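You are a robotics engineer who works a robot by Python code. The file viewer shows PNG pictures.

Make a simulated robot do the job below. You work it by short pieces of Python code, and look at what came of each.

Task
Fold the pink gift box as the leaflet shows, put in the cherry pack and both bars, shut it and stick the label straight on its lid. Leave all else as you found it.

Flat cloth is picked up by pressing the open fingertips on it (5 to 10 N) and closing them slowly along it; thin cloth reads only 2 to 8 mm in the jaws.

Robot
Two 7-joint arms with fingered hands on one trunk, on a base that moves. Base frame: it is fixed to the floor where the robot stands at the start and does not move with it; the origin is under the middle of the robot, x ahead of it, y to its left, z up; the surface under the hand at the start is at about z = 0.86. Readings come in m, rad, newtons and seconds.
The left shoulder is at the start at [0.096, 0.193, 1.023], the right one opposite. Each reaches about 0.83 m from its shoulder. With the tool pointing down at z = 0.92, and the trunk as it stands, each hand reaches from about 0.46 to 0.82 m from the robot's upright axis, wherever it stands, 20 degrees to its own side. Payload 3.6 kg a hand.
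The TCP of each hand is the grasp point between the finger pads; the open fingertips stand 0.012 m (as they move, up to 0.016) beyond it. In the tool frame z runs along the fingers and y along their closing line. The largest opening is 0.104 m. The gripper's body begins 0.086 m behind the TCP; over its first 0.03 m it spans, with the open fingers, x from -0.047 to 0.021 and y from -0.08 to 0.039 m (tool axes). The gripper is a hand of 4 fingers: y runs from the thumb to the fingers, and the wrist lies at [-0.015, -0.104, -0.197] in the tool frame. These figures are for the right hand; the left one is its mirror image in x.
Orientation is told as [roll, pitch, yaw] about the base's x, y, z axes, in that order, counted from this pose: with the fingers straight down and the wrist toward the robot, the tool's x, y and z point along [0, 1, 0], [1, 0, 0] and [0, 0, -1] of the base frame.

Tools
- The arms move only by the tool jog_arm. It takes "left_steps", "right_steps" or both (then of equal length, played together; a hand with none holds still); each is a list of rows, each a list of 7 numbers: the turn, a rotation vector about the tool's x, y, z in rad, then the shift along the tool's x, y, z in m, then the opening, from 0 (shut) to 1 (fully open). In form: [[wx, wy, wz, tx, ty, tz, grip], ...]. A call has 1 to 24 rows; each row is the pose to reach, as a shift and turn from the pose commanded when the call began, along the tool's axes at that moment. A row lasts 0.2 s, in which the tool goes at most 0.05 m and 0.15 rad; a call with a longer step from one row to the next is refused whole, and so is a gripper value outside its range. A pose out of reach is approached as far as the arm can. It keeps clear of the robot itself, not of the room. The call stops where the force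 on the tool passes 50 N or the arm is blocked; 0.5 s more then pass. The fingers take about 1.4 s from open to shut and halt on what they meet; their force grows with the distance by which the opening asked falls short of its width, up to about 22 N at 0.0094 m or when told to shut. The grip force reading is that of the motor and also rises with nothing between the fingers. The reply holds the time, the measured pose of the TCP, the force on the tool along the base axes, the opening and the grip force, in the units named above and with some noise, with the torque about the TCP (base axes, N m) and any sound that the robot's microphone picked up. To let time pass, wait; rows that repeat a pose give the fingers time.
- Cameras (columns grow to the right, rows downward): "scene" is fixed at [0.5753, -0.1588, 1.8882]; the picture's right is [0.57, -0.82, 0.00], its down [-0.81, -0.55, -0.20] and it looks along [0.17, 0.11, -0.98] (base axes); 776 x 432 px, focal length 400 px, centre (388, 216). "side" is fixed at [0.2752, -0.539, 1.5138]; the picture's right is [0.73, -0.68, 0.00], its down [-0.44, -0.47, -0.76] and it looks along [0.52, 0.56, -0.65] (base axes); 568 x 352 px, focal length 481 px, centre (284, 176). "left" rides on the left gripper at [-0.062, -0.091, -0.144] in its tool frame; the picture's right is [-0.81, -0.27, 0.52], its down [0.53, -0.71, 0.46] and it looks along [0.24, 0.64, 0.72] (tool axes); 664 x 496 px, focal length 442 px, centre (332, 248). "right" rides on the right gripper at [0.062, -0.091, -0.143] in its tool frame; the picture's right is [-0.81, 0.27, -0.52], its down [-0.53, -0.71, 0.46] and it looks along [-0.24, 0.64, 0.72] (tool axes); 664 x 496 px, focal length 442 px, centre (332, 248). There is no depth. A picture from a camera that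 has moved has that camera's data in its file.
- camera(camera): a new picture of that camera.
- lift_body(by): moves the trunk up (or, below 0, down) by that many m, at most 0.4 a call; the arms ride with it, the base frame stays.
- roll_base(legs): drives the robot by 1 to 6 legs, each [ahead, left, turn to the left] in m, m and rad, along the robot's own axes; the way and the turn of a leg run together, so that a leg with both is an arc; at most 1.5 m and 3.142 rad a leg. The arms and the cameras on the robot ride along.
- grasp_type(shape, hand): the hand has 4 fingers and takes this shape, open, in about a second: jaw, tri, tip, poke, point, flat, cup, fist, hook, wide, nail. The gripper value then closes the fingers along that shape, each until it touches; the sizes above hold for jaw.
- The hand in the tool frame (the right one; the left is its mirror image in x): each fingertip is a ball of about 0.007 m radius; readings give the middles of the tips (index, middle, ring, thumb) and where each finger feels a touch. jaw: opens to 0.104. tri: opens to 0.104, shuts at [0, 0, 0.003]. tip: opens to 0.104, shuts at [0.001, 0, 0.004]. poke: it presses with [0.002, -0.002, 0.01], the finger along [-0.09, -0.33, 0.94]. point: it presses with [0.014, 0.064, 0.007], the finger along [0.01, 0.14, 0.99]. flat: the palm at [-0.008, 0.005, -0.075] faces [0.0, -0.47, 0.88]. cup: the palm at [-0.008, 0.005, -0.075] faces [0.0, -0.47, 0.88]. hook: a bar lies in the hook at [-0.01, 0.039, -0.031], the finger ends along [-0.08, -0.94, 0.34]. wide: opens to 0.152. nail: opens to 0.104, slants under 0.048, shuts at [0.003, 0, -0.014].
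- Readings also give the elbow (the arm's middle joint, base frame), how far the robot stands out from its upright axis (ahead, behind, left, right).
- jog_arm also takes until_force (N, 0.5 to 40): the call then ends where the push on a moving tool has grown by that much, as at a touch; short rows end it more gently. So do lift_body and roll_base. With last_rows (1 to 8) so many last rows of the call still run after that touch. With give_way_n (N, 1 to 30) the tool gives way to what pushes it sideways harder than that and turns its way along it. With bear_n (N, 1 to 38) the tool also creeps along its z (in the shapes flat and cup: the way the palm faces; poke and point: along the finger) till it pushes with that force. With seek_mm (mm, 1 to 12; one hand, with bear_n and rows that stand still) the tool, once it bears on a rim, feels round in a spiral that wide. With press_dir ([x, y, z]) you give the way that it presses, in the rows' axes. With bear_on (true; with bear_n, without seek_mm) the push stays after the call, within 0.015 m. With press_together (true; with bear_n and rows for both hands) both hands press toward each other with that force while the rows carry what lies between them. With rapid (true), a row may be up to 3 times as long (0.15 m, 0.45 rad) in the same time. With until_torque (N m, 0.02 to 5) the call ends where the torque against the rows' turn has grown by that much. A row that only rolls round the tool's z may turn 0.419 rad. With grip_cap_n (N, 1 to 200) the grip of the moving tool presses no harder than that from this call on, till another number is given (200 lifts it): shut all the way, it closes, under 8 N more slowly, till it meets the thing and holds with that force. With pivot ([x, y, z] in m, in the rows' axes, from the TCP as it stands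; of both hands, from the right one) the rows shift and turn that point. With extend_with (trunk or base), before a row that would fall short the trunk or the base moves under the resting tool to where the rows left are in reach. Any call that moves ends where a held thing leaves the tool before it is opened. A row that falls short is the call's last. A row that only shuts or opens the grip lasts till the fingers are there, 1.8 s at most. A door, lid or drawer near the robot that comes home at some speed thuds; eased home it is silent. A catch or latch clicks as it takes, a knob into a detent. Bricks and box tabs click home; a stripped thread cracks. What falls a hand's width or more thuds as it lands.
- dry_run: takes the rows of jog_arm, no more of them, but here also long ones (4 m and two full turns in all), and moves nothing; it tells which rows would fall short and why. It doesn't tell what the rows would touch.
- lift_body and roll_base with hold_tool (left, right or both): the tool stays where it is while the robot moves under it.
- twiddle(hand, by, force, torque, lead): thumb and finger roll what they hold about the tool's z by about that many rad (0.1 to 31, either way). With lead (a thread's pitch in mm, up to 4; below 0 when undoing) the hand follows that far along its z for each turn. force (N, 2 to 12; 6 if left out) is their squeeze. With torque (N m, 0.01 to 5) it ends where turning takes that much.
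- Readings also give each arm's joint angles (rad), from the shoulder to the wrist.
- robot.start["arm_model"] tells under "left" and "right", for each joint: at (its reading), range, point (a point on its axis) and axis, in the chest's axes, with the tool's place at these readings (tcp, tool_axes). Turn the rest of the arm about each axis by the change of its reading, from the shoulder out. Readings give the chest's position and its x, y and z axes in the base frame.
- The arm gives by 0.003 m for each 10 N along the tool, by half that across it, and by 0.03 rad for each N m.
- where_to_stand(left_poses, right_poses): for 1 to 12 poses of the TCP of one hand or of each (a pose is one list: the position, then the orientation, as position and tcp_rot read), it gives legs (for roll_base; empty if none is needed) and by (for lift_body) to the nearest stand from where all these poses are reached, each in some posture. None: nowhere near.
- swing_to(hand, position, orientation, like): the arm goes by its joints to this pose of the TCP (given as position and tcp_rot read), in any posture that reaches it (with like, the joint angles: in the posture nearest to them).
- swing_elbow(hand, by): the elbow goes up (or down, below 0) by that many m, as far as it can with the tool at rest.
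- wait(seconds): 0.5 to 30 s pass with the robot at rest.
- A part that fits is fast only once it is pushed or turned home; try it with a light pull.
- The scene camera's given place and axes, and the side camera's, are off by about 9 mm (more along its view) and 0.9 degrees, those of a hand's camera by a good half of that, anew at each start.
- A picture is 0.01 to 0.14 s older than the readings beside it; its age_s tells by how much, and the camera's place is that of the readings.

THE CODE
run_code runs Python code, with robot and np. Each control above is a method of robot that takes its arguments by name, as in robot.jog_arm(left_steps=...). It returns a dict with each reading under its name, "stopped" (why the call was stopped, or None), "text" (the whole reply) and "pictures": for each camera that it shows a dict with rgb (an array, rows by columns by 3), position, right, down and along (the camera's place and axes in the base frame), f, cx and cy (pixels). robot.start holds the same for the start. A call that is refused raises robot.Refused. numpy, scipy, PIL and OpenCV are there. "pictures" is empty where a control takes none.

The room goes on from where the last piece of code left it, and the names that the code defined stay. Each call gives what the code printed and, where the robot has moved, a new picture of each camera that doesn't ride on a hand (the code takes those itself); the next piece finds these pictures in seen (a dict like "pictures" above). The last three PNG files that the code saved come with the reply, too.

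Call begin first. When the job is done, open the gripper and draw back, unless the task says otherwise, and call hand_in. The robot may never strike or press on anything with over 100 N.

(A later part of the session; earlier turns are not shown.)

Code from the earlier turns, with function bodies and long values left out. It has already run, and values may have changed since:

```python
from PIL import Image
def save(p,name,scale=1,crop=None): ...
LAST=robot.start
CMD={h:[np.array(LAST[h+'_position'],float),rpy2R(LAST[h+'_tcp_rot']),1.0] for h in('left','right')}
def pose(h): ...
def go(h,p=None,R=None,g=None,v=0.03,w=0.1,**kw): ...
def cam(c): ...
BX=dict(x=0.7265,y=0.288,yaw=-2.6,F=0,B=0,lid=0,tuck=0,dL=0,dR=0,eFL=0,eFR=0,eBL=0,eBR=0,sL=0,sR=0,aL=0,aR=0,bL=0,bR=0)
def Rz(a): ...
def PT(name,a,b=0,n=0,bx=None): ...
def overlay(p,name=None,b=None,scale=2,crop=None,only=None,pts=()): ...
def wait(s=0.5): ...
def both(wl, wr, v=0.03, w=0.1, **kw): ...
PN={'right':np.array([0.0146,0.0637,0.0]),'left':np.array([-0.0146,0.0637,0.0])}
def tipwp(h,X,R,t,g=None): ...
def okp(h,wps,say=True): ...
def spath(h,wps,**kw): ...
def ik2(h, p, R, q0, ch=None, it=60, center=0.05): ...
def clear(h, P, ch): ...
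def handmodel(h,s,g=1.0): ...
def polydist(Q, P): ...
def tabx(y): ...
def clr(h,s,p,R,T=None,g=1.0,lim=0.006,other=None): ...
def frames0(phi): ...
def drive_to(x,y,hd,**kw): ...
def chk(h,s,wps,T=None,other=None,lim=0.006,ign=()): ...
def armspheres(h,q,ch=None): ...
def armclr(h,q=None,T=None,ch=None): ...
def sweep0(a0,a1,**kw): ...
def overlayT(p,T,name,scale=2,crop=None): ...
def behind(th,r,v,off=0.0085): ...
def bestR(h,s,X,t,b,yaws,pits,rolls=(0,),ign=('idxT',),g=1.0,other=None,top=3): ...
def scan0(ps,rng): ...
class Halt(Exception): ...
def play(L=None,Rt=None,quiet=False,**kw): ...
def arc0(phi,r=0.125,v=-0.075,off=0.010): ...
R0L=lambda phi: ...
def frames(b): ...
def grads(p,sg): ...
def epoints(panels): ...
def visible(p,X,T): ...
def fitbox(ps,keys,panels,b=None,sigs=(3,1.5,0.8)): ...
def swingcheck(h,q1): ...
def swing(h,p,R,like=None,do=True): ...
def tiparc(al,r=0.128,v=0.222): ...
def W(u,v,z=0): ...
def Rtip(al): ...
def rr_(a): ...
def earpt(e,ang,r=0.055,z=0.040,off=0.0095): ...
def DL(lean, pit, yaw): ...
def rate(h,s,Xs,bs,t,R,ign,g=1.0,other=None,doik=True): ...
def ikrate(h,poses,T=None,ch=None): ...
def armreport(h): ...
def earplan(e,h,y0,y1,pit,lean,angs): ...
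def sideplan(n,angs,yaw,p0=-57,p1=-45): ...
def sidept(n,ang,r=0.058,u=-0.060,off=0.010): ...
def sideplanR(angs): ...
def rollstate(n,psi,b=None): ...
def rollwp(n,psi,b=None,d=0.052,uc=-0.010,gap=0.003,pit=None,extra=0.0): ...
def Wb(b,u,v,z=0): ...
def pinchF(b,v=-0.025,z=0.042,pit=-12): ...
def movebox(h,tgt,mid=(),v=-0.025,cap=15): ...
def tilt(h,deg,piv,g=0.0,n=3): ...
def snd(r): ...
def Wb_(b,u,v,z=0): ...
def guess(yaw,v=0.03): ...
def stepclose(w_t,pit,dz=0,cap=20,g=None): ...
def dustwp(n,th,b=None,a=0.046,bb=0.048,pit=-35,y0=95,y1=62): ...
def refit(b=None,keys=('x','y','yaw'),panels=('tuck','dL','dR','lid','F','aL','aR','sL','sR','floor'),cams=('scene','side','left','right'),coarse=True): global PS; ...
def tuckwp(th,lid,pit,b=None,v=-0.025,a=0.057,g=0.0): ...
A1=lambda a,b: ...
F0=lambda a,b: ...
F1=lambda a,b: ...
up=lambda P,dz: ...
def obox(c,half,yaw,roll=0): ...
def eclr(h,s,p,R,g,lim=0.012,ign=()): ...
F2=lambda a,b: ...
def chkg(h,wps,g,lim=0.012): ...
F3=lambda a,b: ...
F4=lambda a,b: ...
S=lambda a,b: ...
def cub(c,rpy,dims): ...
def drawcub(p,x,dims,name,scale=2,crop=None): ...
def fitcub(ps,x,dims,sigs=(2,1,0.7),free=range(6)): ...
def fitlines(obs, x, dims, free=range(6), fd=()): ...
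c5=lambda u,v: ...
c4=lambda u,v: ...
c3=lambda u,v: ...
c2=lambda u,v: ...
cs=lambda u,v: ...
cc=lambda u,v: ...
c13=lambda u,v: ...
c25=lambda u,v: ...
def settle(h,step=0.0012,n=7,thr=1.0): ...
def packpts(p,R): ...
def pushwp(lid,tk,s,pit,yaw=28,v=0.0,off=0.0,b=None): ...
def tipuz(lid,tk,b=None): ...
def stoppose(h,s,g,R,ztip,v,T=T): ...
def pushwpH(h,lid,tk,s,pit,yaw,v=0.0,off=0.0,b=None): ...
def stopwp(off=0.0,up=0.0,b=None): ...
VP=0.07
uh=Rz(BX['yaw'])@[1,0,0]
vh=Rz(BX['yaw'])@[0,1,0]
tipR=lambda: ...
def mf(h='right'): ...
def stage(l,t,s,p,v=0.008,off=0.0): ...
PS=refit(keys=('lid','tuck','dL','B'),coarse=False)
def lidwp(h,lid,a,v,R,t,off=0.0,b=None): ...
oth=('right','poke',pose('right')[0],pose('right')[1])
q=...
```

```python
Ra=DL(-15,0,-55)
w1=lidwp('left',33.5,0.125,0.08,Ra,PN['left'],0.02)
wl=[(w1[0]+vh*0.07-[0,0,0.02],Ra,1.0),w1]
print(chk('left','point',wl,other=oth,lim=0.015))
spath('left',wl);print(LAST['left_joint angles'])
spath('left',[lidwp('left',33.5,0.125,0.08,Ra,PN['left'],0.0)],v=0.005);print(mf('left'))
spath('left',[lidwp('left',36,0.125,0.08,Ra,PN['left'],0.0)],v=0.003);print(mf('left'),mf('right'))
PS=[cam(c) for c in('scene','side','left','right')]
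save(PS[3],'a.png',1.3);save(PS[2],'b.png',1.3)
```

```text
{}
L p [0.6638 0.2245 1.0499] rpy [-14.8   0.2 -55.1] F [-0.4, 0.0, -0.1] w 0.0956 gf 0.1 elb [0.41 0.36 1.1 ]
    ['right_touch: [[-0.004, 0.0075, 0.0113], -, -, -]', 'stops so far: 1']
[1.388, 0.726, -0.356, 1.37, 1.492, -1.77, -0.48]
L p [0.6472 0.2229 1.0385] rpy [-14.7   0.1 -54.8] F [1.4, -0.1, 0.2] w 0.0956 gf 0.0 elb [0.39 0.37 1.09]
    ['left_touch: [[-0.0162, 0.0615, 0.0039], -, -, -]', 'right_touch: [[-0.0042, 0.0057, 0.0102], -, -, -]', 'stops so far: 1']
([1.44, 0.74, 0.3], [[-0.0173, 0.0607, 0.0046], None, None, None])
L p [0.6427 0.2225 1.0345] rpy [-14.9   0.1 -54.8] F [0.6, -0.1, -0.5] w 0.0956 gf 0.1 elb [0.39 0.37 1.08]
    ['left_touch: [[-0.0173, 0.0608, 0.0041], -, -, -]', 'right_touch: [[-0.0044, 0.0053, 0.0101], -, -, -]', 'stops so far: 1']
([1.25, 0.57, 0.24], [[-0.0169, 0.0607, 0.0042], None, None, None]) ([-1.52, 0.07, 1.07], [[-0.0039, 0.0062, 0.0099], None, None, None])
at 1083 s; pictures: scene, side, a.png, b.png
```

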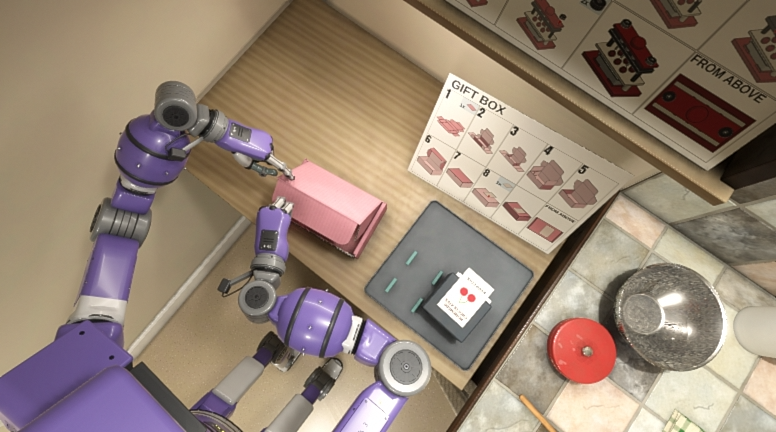

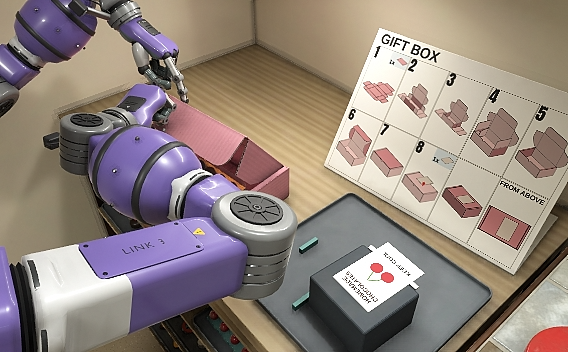

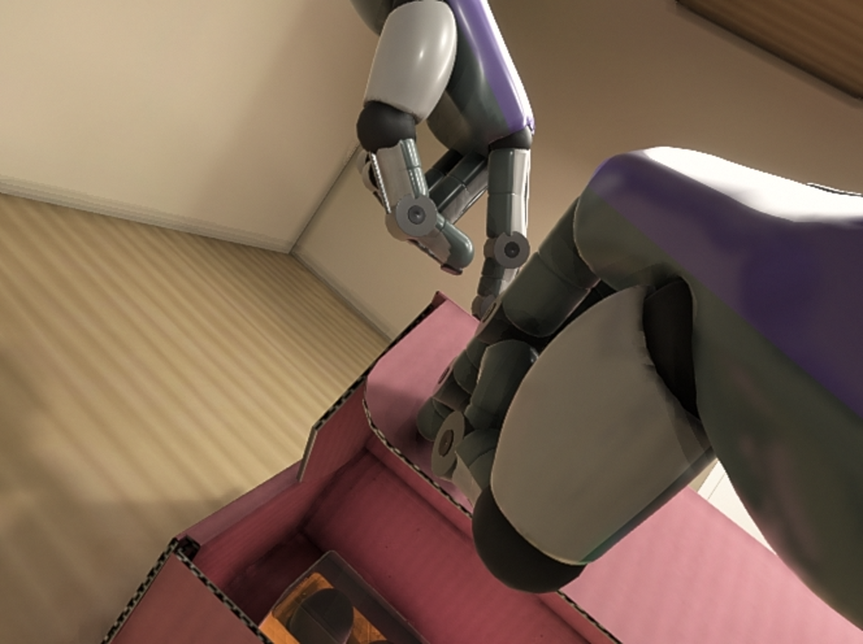

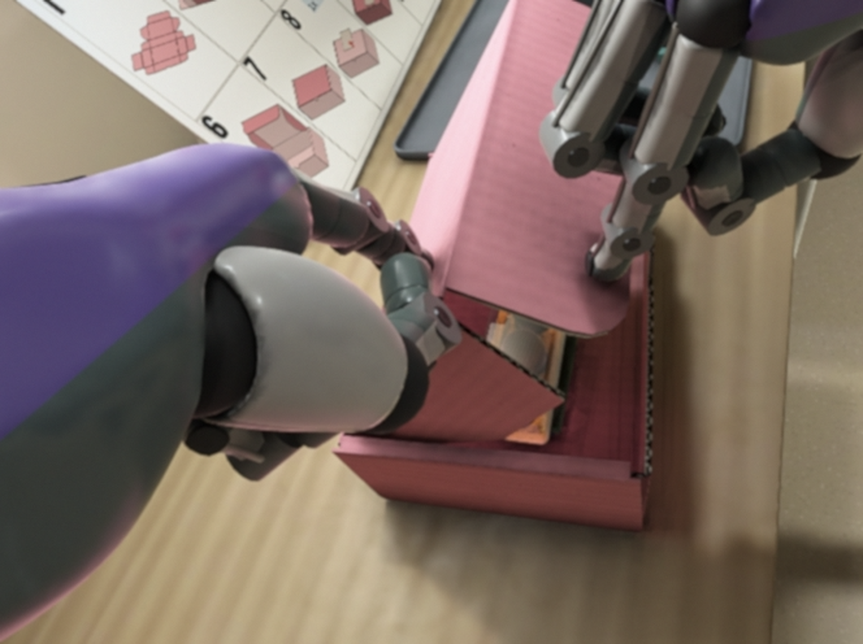

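```python
BX.update(B=90.5,lid=37.3,tuck=84)
AL=0.09;VL=0.08
def LW(lid,off=0.0,a=None):
    R=DL(np.interp(lid,[35,80],[-15,-8]),np.interp(lid,[35,80],[0,-6]),np.interp(lid,[35,80],[-55,-42]))
    return lidwp('left',lid,a or AL,VL,R,PN['left'],off)
def RW(lid,tk,s,off=0.0):
    return pushwp(lid,tk,s,np.interp(lid,[35,60,75],[-36,-52,-56]),np.interp(lid,[35,60],[30,24]),VP,off)
for l,t,s in[(37,85,0.055),(45,89,0.052),(52,95,0.049),(57,103,0.046),(63,103,0.044),(70,102,0.042)]:
    b_=dict(BX,lid=l,tuck=t);a_=LW(l);r_=RW(l,t,s)
    print(l,t,tipuz(l,t)[[0,2]],clr('left','point',a_[0],a_[1],b_,1.0,0.008,('right','poke',r_[0],r_[1])),clr('right','poke',r_[0],r_[1],b_,1.0,0.008))
spath('left',[LW(35,0.008,0.125),LW(35,0.008),LW(36,0)],v=0.006);print(mf('left'),mf('right'))
def bstage(l,t,s,v=0.004):
    a_=LW(l);r_=RW(l,t,s)
    if not(okp('left',[a_]) and okp('right',[r_])): raise RuntimeError
    r=both([a_],[r_],v=v,quiet=True);s_=snd(r);r=wait(0.5);print(l,t,'L',r['left_mean force'],r.get('left_touch'),'R',r['right_mean force'],r.get('right_touch'),s_)
bstage(39,85,0.055);bstage(45,89,0.052);bstage(51,93,0.049)
BX.update(lid=51,tuck=93)
PS=refit(keys=('x','y','yaw','lid','tuck','B'),coarse=False)
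overlay(PS[3],'a.png',scale=1.5,pts=[tipR()]);overlay(PS[2],'b.png',scale=1.5)
```

```text
37 85 [-0.0721  0.1519] {'lid:idxT': 1, 'lid:th2': 6, 'lid:thT': 6, 'dL:th2': 6, 'dL:thT': 6} {'tuck:idxT': 0}
45 89 [-0.0784  0.1273] {'lid:idxT': 1, 'lid:th2': 7, 'lid:thT': 8, 'dL:th2': 7, 'dL:thT': 8} {'tuck:idxT': 0}
52 95 [-0.0781  0.1042] {'lid:idxT': 1, 'lid:th2': 8, 'dL:th2': 8} {'tuck:idxT': 0}
57 103 [-0.0715  0.0871] {'lid:idxT': 1} {'tuck:idxT': 0}
63 103 [-0.0722  0.0718] {'lid:idxT': 1} {'tuck:idxT': 0}
70 102 [-0.0722  0.0541] {'lid:idxT': 0} {'F:idxT': 1, 'tuck:idxT': 0}
L p [0.6665 0.2264 1.0082] rpy [-14.8  -0.3 -54.5] F [0.1, -0.2, 0.7] w 0.0002 gf 0.0 elb [0.39 0.36 1.08]
    ['right_touch: [[-0.0037, 0.0061, 0.0101], -, -, -]', 'stops so far: 1']
([0.14, -0.5, -0.12], None) ([-1.09, -0.23, 1.45], [[-0.0044, 0.0061, 0.0098], None, None, None])
39 85 L [0.41, 0.43, 0.08] [[-0.0165, 0.0614, 0.0051], None, None, None] R [-1.22, 0.27, 1.38] [[-0.0038, 0.0059, 0.0098], None, None, None] []
45 89 L [0.82, -0.24, 0.64] [[-0.0159, 0.0606, 0.0047], None, None, None] R [-1.74, -0.67, 1.89] [[-0.0036, 0.006, 0.0099], None, None, None] []
51 93 L [1.47, 0.55, 1.44] [[-0.0164, 0.0599, 0.0049], None, None, None] R [-2.78, 0.44, 0.84] [[-0.0045, 0.006, 0.0101], None, None, None] []
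{'x': 0.6728, 'y': 0.0825, 'yaw': 5.5, 'lid': 50.3, 'tuck': 92.2, 'B': 90.4}
at 1092 s; pictures: scene, side, a.png, b.png
```

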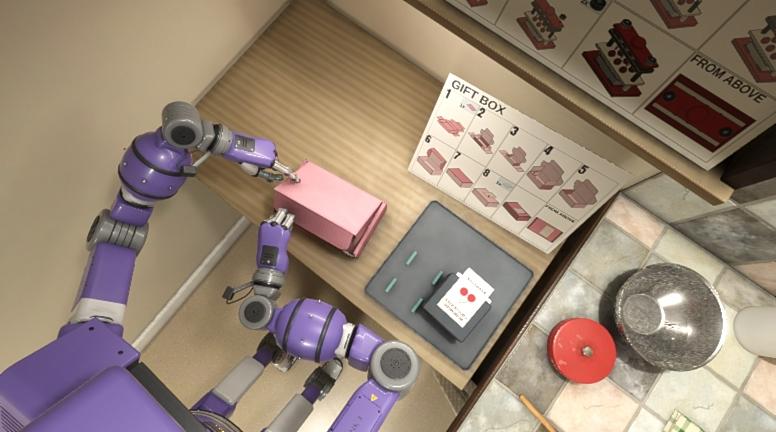

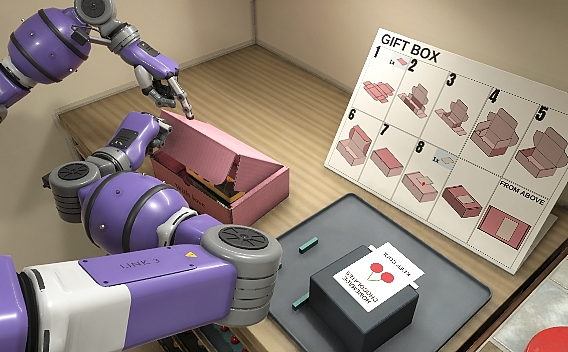

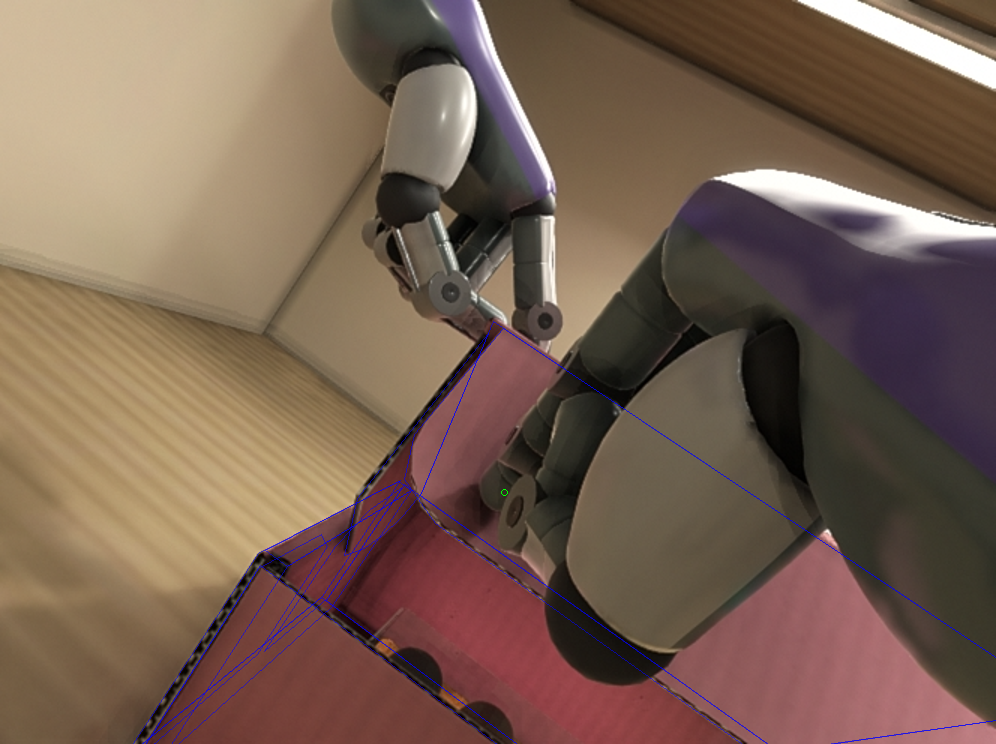

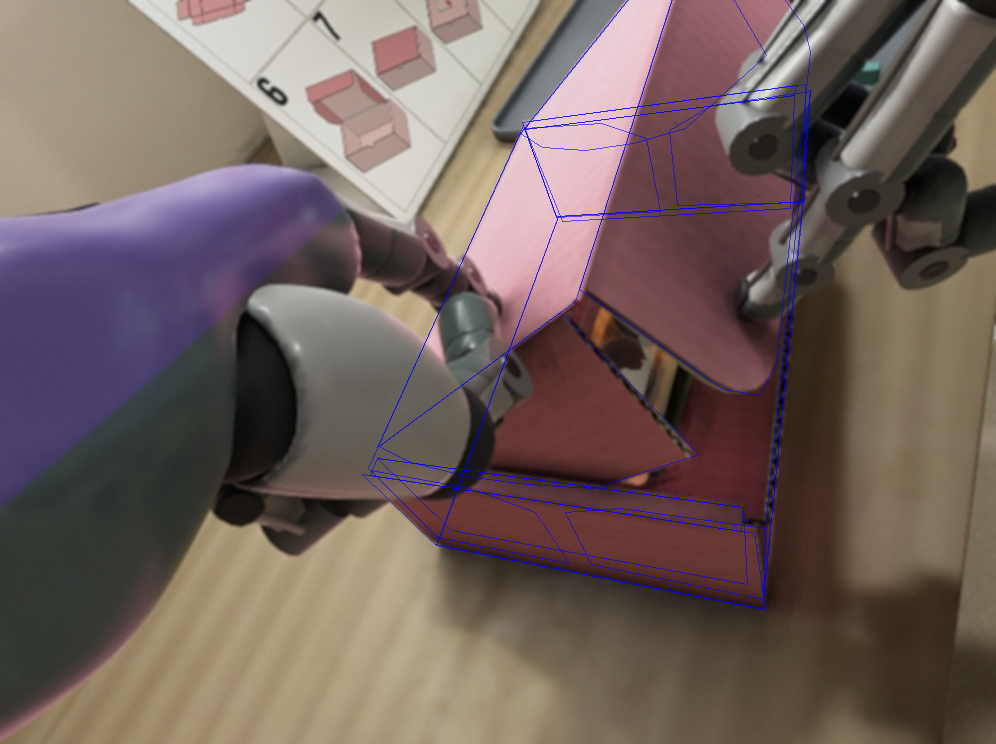

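```python
B0=dict(BX,x=0.6742,y=0.0828,yaw=5.6,B=90.5);BX.update(B0)
bstage(54.5,98,0.0475);bstage(58,104,0.046)
BX.update(lid=57.5,tuck=103)
PS=refit(keys=('x','y','yaw','lid','tuck','B','F'),coarse=False)
print('tip',tipuz(BX['lid'],BX['tuck']),'F top',Rz(-BX['yaw'])@(PT('F',0.072)-W(0,0,0)))
save(PS[3],'a.png',2.5,crop=(130,220,480,496));overlay(PS[2],'b.png',scale=1.5);overlay(PS[1],'c.png',scale=5,crop=(140,100,310,240))
```

```text
54.5 98 L [1.63, -0.33, 1.66] [[-0.016, 0.062, 0.0042], None, None, None] R [-2.9, -0.28, 0.63] [[-0.0035, 0.0068, 0.0097], None, None, None] []
58 104 L [0.97, 0.04, 1.07] [[-0.015, 0.061, 0.0053], None, None, None] R [-2.52, 0.23, 0.66] [[-0.0034, 0.0064, 0.01], None, None, None] []
{'x': 0.6746, 'y': 0.0823, 'yaw': 5.2, 'lid': 57.3, 'tuck': 100.9, 'B': 90.6, 'F': 88.5}
tip [-0.0741 -0.      0.0869] F top [-0.0764  0.      0.072 ]
at 1095 s; pictures: scene, side, a.png, b.png, c.png
```

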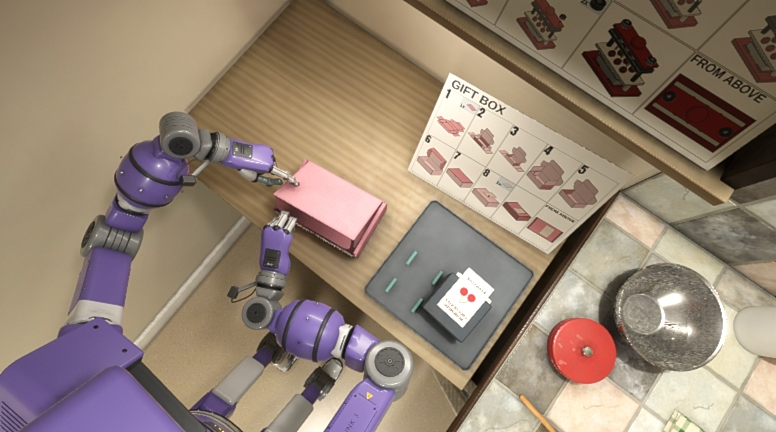

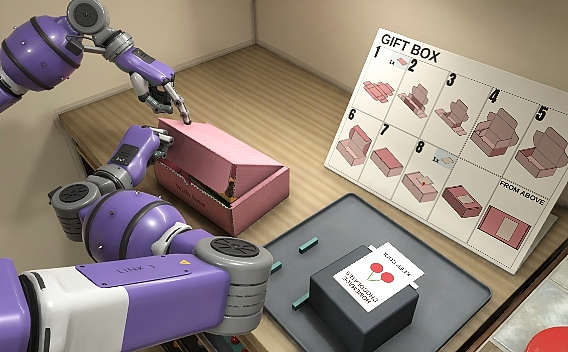

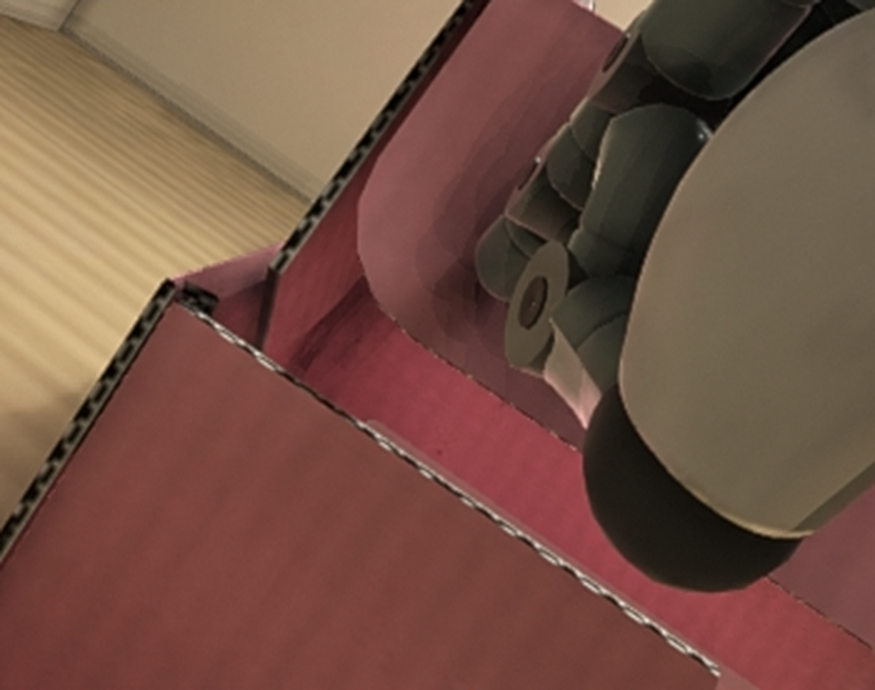

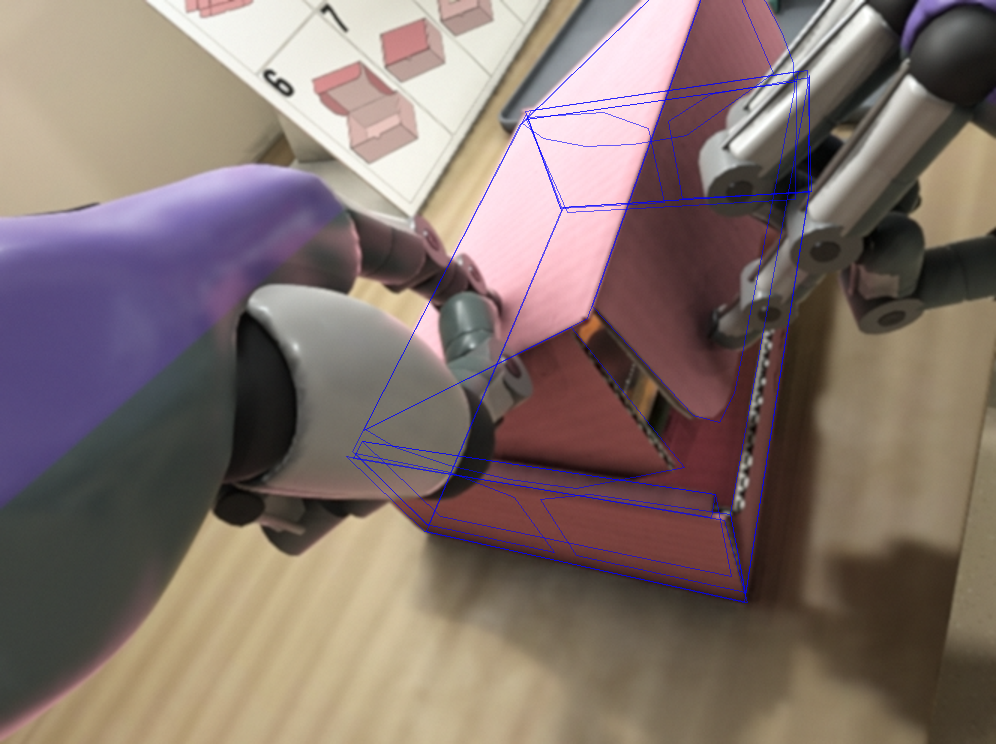

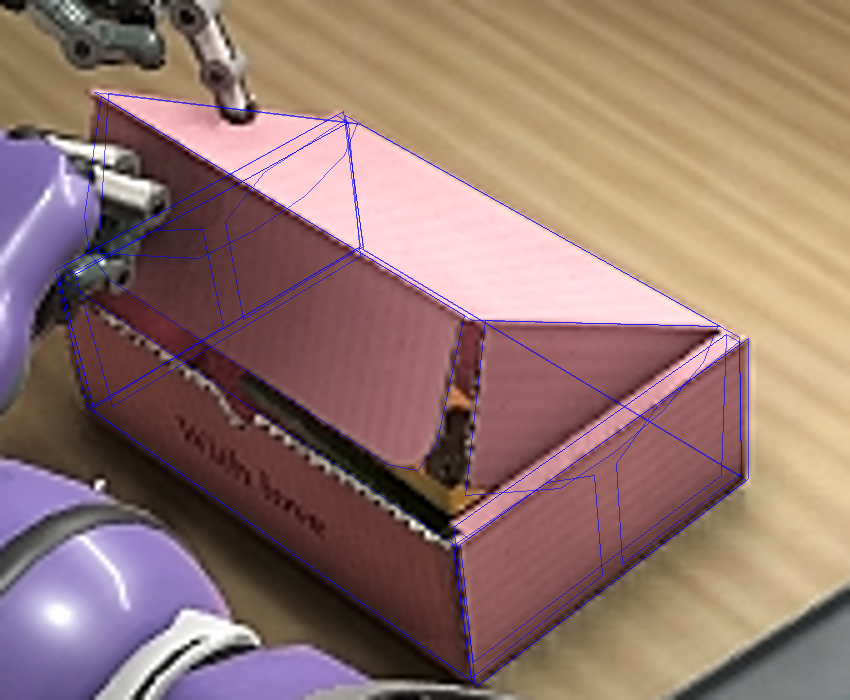

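```python
BX.update(B0)
bstage(59.5,107,0.0455);bstage(62,107,0.045)
Pl=cam('left');Pr=cam('right')
bstage(65.5,106.5,0.044)
BX.update(lid=65,tuck=103)
PS=refit(keys=('x','y','yaw','lid','tuck','B','F'),coarse=False)
print('tip',tipuz(BX['lid'],BX['tuck']),'F top',Rz(-BX['yaw'])@(PT('F',0.072)-W(0,0,0)))
save(PS[3],'a.png',2.5,crop=(130,220,480,496));save(PS[2],'b.png',3,crop=(330,130,664,420));save(PS[1],'c.png',5,crop=(140,100,310,240))
```

```text
59.5 107 L [1.32, 0.99, 2.09] [[-0.0149, 0.0615, 0.0052], None, None, None] R [-2.76, -0.27, -0.3] [[-0.004, 0.0064, 0.0105], None, None, None] []
62 107 L [1.69, 0.55, 2.0] [[-0.0151, 0.0612, 0.0048], None, None, None] R [-2.37, -0.01, -0.16] [[-0.004, 0.0059, 0.0097], None, None, None] []
65.5 106.5 L [1.08, 0.8, 2.35] [[-0.015, 0.061, 0.0043], None, None, None] R [-2.59, -0.2, -0.34] [[-0.004, 0.0051, 0.0102], None, None, None] []
{'x': 0.6749, 'y': 0.082, 'yaw': 5.3, 'lid': 64.2, 'tuck': 104.4, 'B': 91.1, 'F': 88.3}
tip [-0.0712 -0.      0.0669] F top [-0.0766 -0.      0.072 ]
at 1100 s; pictures: scene, side, a.png, b.png, c.png
```

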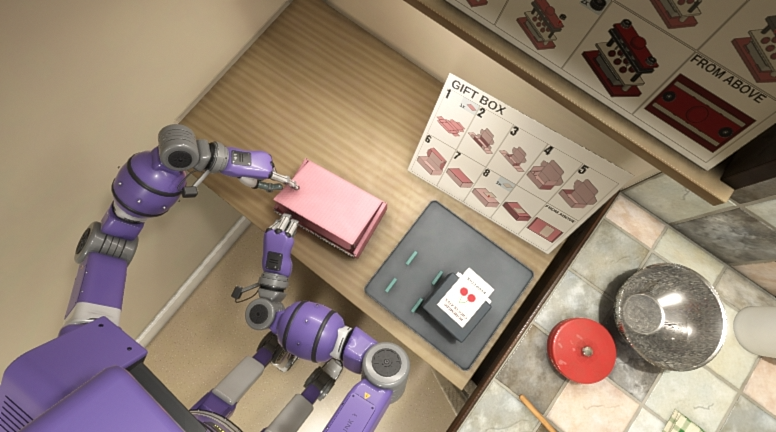

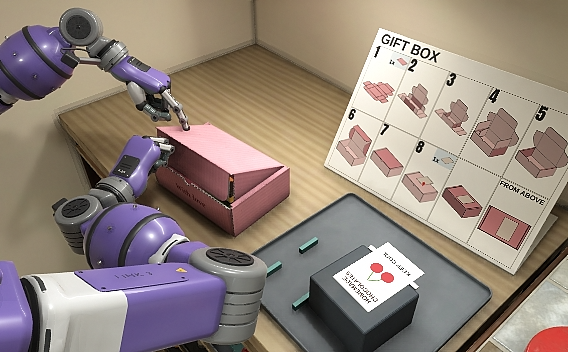

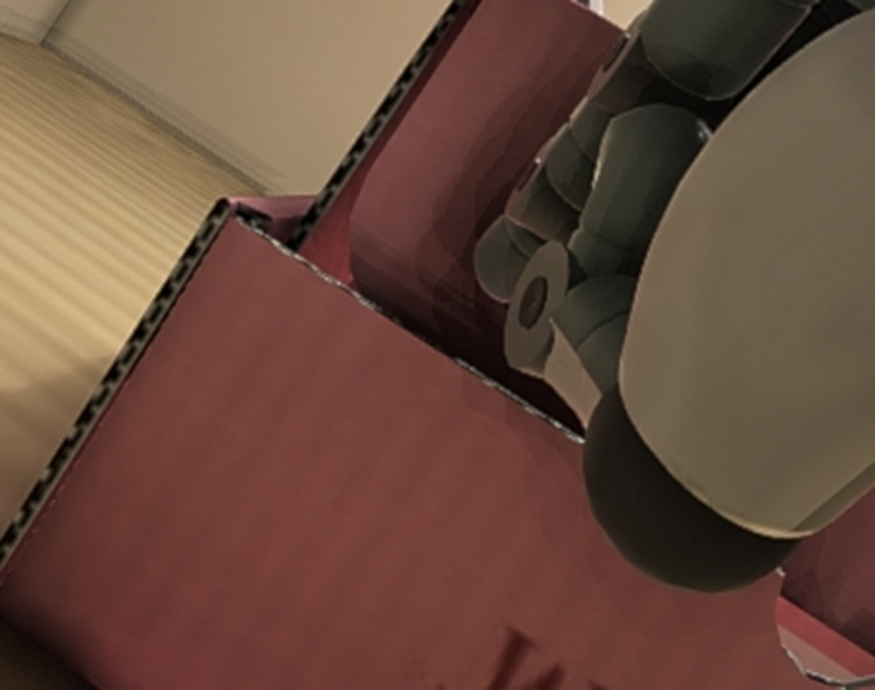

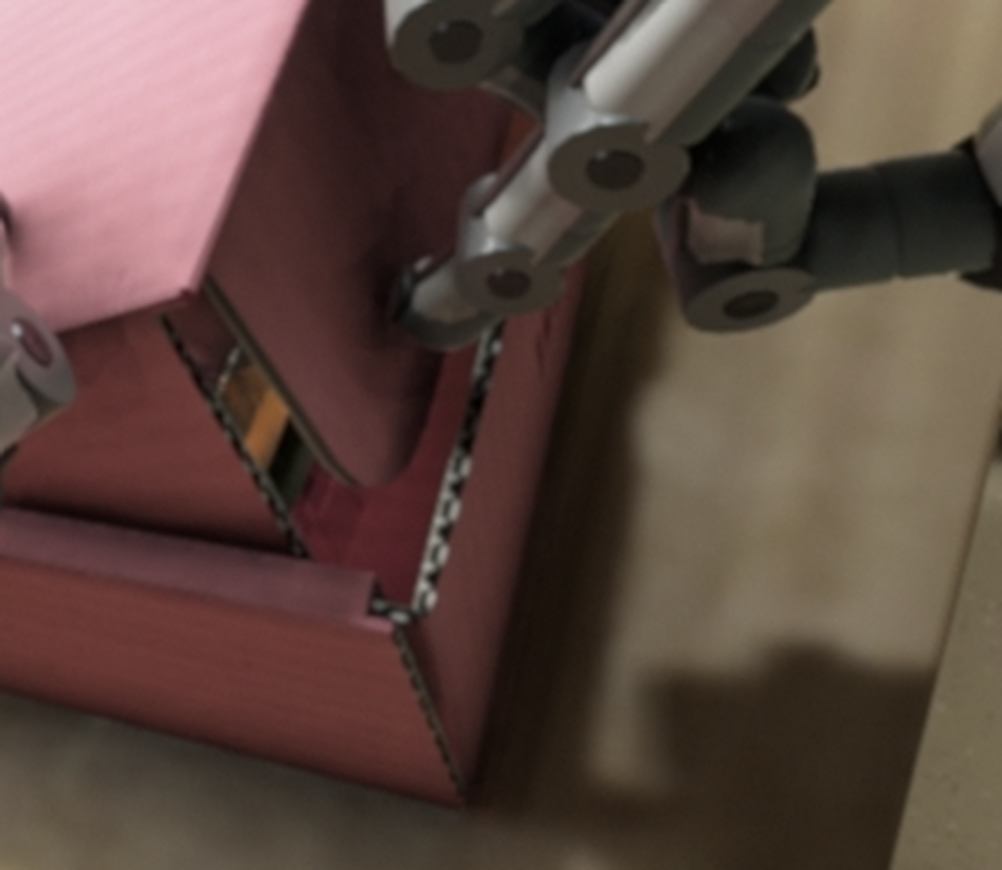

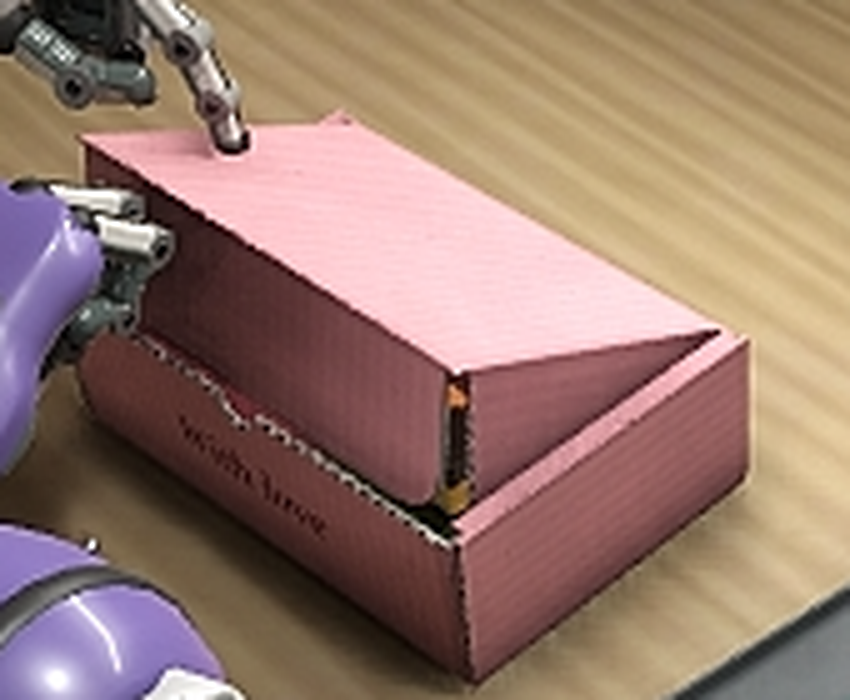

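```python
BX.update(B0)
bstage(69.5,105,0.037)
r=spath('right',[RW(69.5,105,0.035,0.012)],v=0.004,quiet=True);print(mf('left'),mf('right'),snd(r))
p,R,_=CMD['right'];r=spath('right',[(p-uh*0.03+[0,0,0.012],R,1.0)],v=0.015,quiet=True)
for l in(74,79,83):
    r=spath('left',[LW(l)],v=0.003,quiet=True);print(l,pose('left')[0],mf('left'),snd(r))
BX.update(lid=82,tuck=95)
PS=refit(keys=('x','y','yaw','lid','B','F'),coarse=False)
save(PS[3],'a.png',1.5);save(PS[2],'b.png',1.5);save(PS[1],'c.png',5,crop=(140,100,310,240));print(LAST['left_elbow'])
```

```text
69.5 105 L [2.09, 0.64, 2.27] [[-0.0155, 0.0615, 0.0048], None, None, None] R [-2.19, -0.17, -0.17] [[-0.0038, 0.0051, 0.0098], None, None, None] []
([1.62, 0.17, 1.91], [[-0.0153, 0.061, 0.0054], None, None, None]) ([0.07, -0.1, -0.23], None) []
74 [0.6203 0.2141 0.9596] ([0.21, -0.27, 1.85], [[-0.0146, 0.0598, 0.0066], None, None, None]) []
79 [0.6157 0.2117 0.9511] ([0.68, -0.15, 1.98], [[-0.0144, 0.0612, 0.0051], None, None, None]) []
83 [0.6131 0.2126 0.9459] ([0.89, -0.55, 1.13], [[-0.0135, 0.0609, 0.005], None, None, None]) []
{'x': 0.6753, 'y': 0.0822, 'yaw': 5.0, 'lid': 81.0, 'B': 91.0, 'F': 91.9}
[0.2848, 0.3962, 1.0264]
at 1109 s; pictures: scene, side, a.png, b.png, c.png
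```

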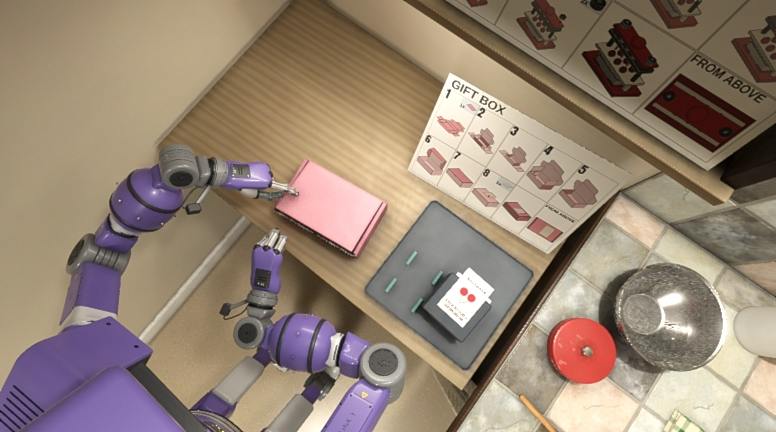

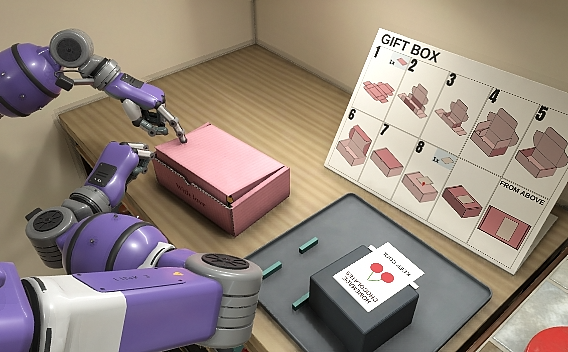

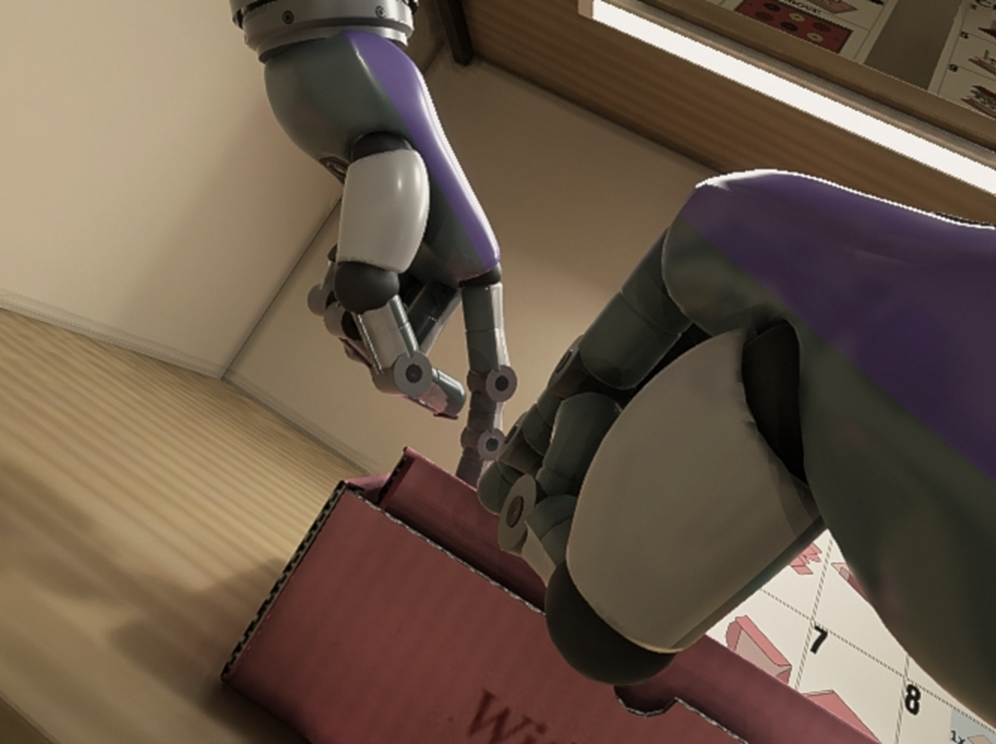

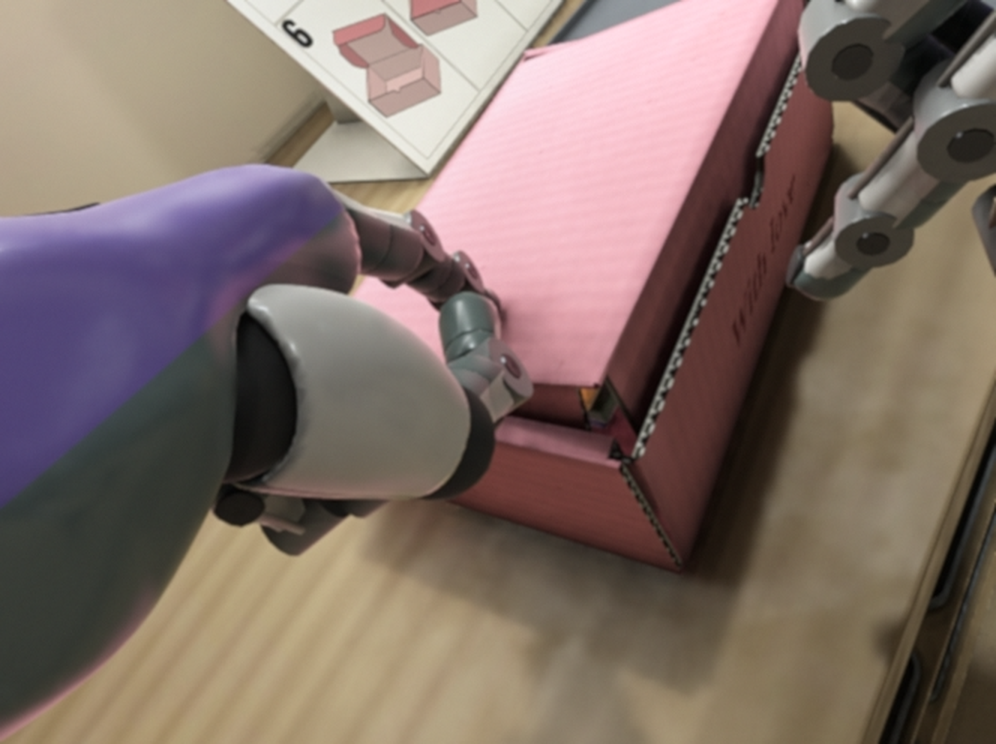

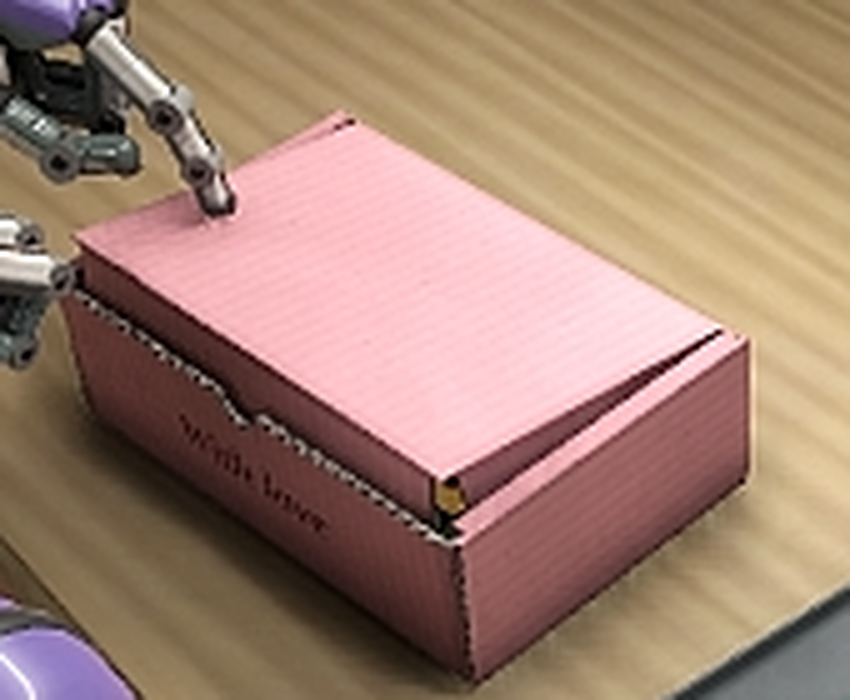

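```python
BX.update(B0)
for l in(86,88,90,91.5,93,94.5):
    r=spath('left',[LW(l)],v=0.002,quiet=True);f=mf('left');print(l,pose('left')[0],f,snd(r),snd(LAST))
    if f[0][2]>6: break
PS=[cam(c) for c in('scene','side','left','right')]
save(PS[3],'a.png',1.5);save(PS[2],'b.png',1.5);save(PS[1],'c.png',5,crop=(140,100,310,240))
```

```text
86 [0.6118 0.2124 0.9403] ([0.72, 0.34, 1.32], [[-0.013, 0.0615, 0.0067], None, None, None]) [] []
88 [0.6113 0.2128 0.9379] ([0.19, 0.79, 1.56], [[-0.0137, 0.0621, 0.0067], None, None, None]) [] []
90 [0.6116 0.2134 0.9341] ([-0.31, 0.11, 1.98], [[-0.0133, 0.062, 0.005], None, None, None]) [] []
91.5 [0.6113 0.2127 0.9313] ([0.37, -0.07, 1.76], [[-0.0129, 0.0615, 0.0058], None, None, None]) [] []
93 [0.612  0.212  0.9294] ([-0.49, -0.28, 1.99], [[-0.0131, 0.062, 0.005], None, None, None]) [] []
94.5 [0.6109 0.2124 0.9292] ([-0.89, 0.74, 4.58], [[-0.0124, 0.0629, 0.0052], None, None, None]) [] []
at 1116 s; pictures: scene, side, a.png, b.png, c.png
```

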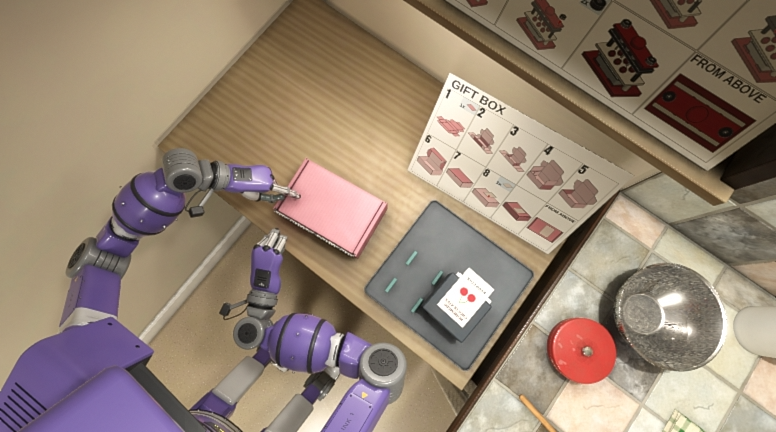

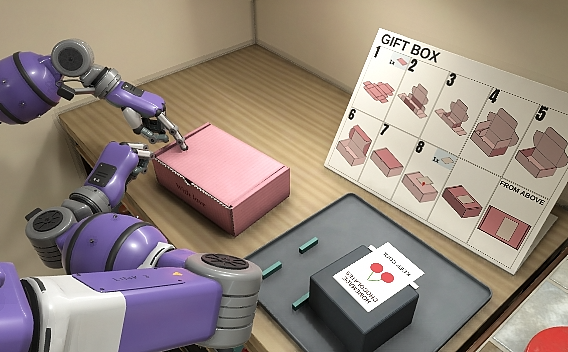

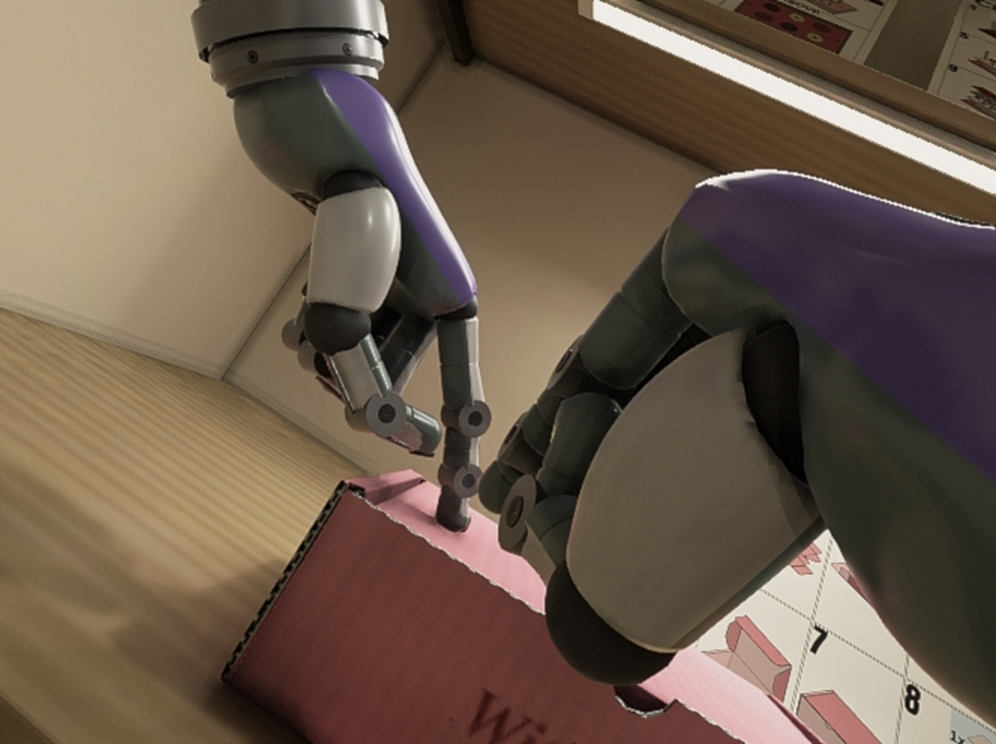

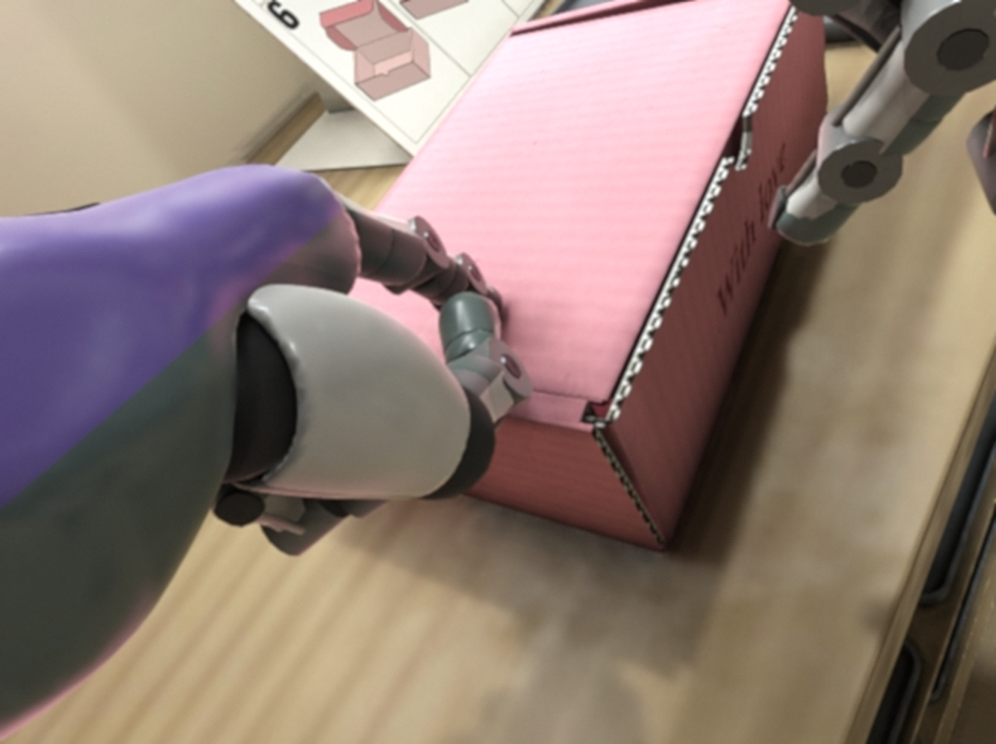

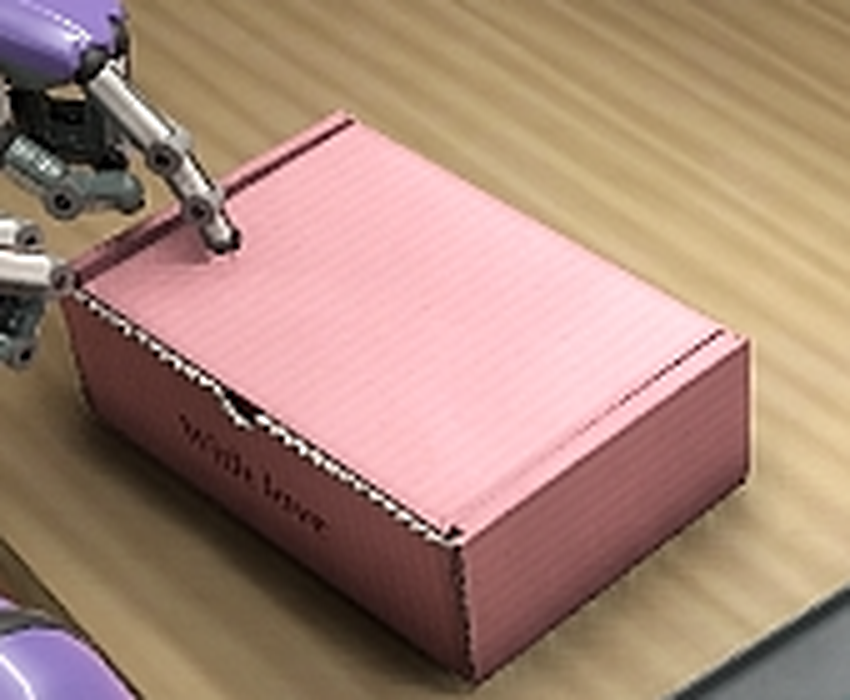

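```python
r=go('left',CMD['left'][0]-[0,0,0.002],v=0.001,quiet=True);print(pose('left')[0],mf('left'),snd(r))
Pd0=cam('side')
for dz in(0.003,0.003,0.003,0.004,0.008):
    r=go('left',CMD['left'][0]+[0,0,dz],v=0.003,quiet=True);print(pose('left')[0],mf('left'),snd(r))
go('left',CMD['left'][0]+[0,0.01,0.03],quiet=True)
Pd1=cam('side');wait(5);
PS=[cam(c) for c in('scene','side','left','right')]
save(PS[3],'a.png',1.5);save(PS[2],'b.png',1.5)
im=np.hstack([np.array(Image.fromarray(p['rgb'].astype(np.uint8)).crop((140,100,310,240)).resize((510,420),Image.LANCZOS)) for p in(Pd0,Pd1,PS[1])]);save(im,'c.png')
```

```text
[0.6113 0.212  0.9283] ([-1.48, 0.74, 6.19], [[-0.0116, 0.0641, 0.0047], None, None, None]) []
[0.6108 0.2123 0.9285] ([0.08, -0.1, 3.71], [[-0.0118, 0.063, 0.0052], None, None, None]) []
[0.6107 0.2125 0.9312] ([0.08, -0.21, 0.46], [[-0.012, 0.0602, 0.0063], None, None, None]) []
[0.61   0.2131 0.9334] ([0.01, 0.05, -0.26], None) []
[0.6112 0.2138 0.938 ] ([0.19, -0.01, -0.1], None) []
[0.6113 0.2126 0.945 ] ([0.03, 0.1, 0.03], None) []
at 1130 s; pictures: scene, side, a.png, b.png, c.png
```

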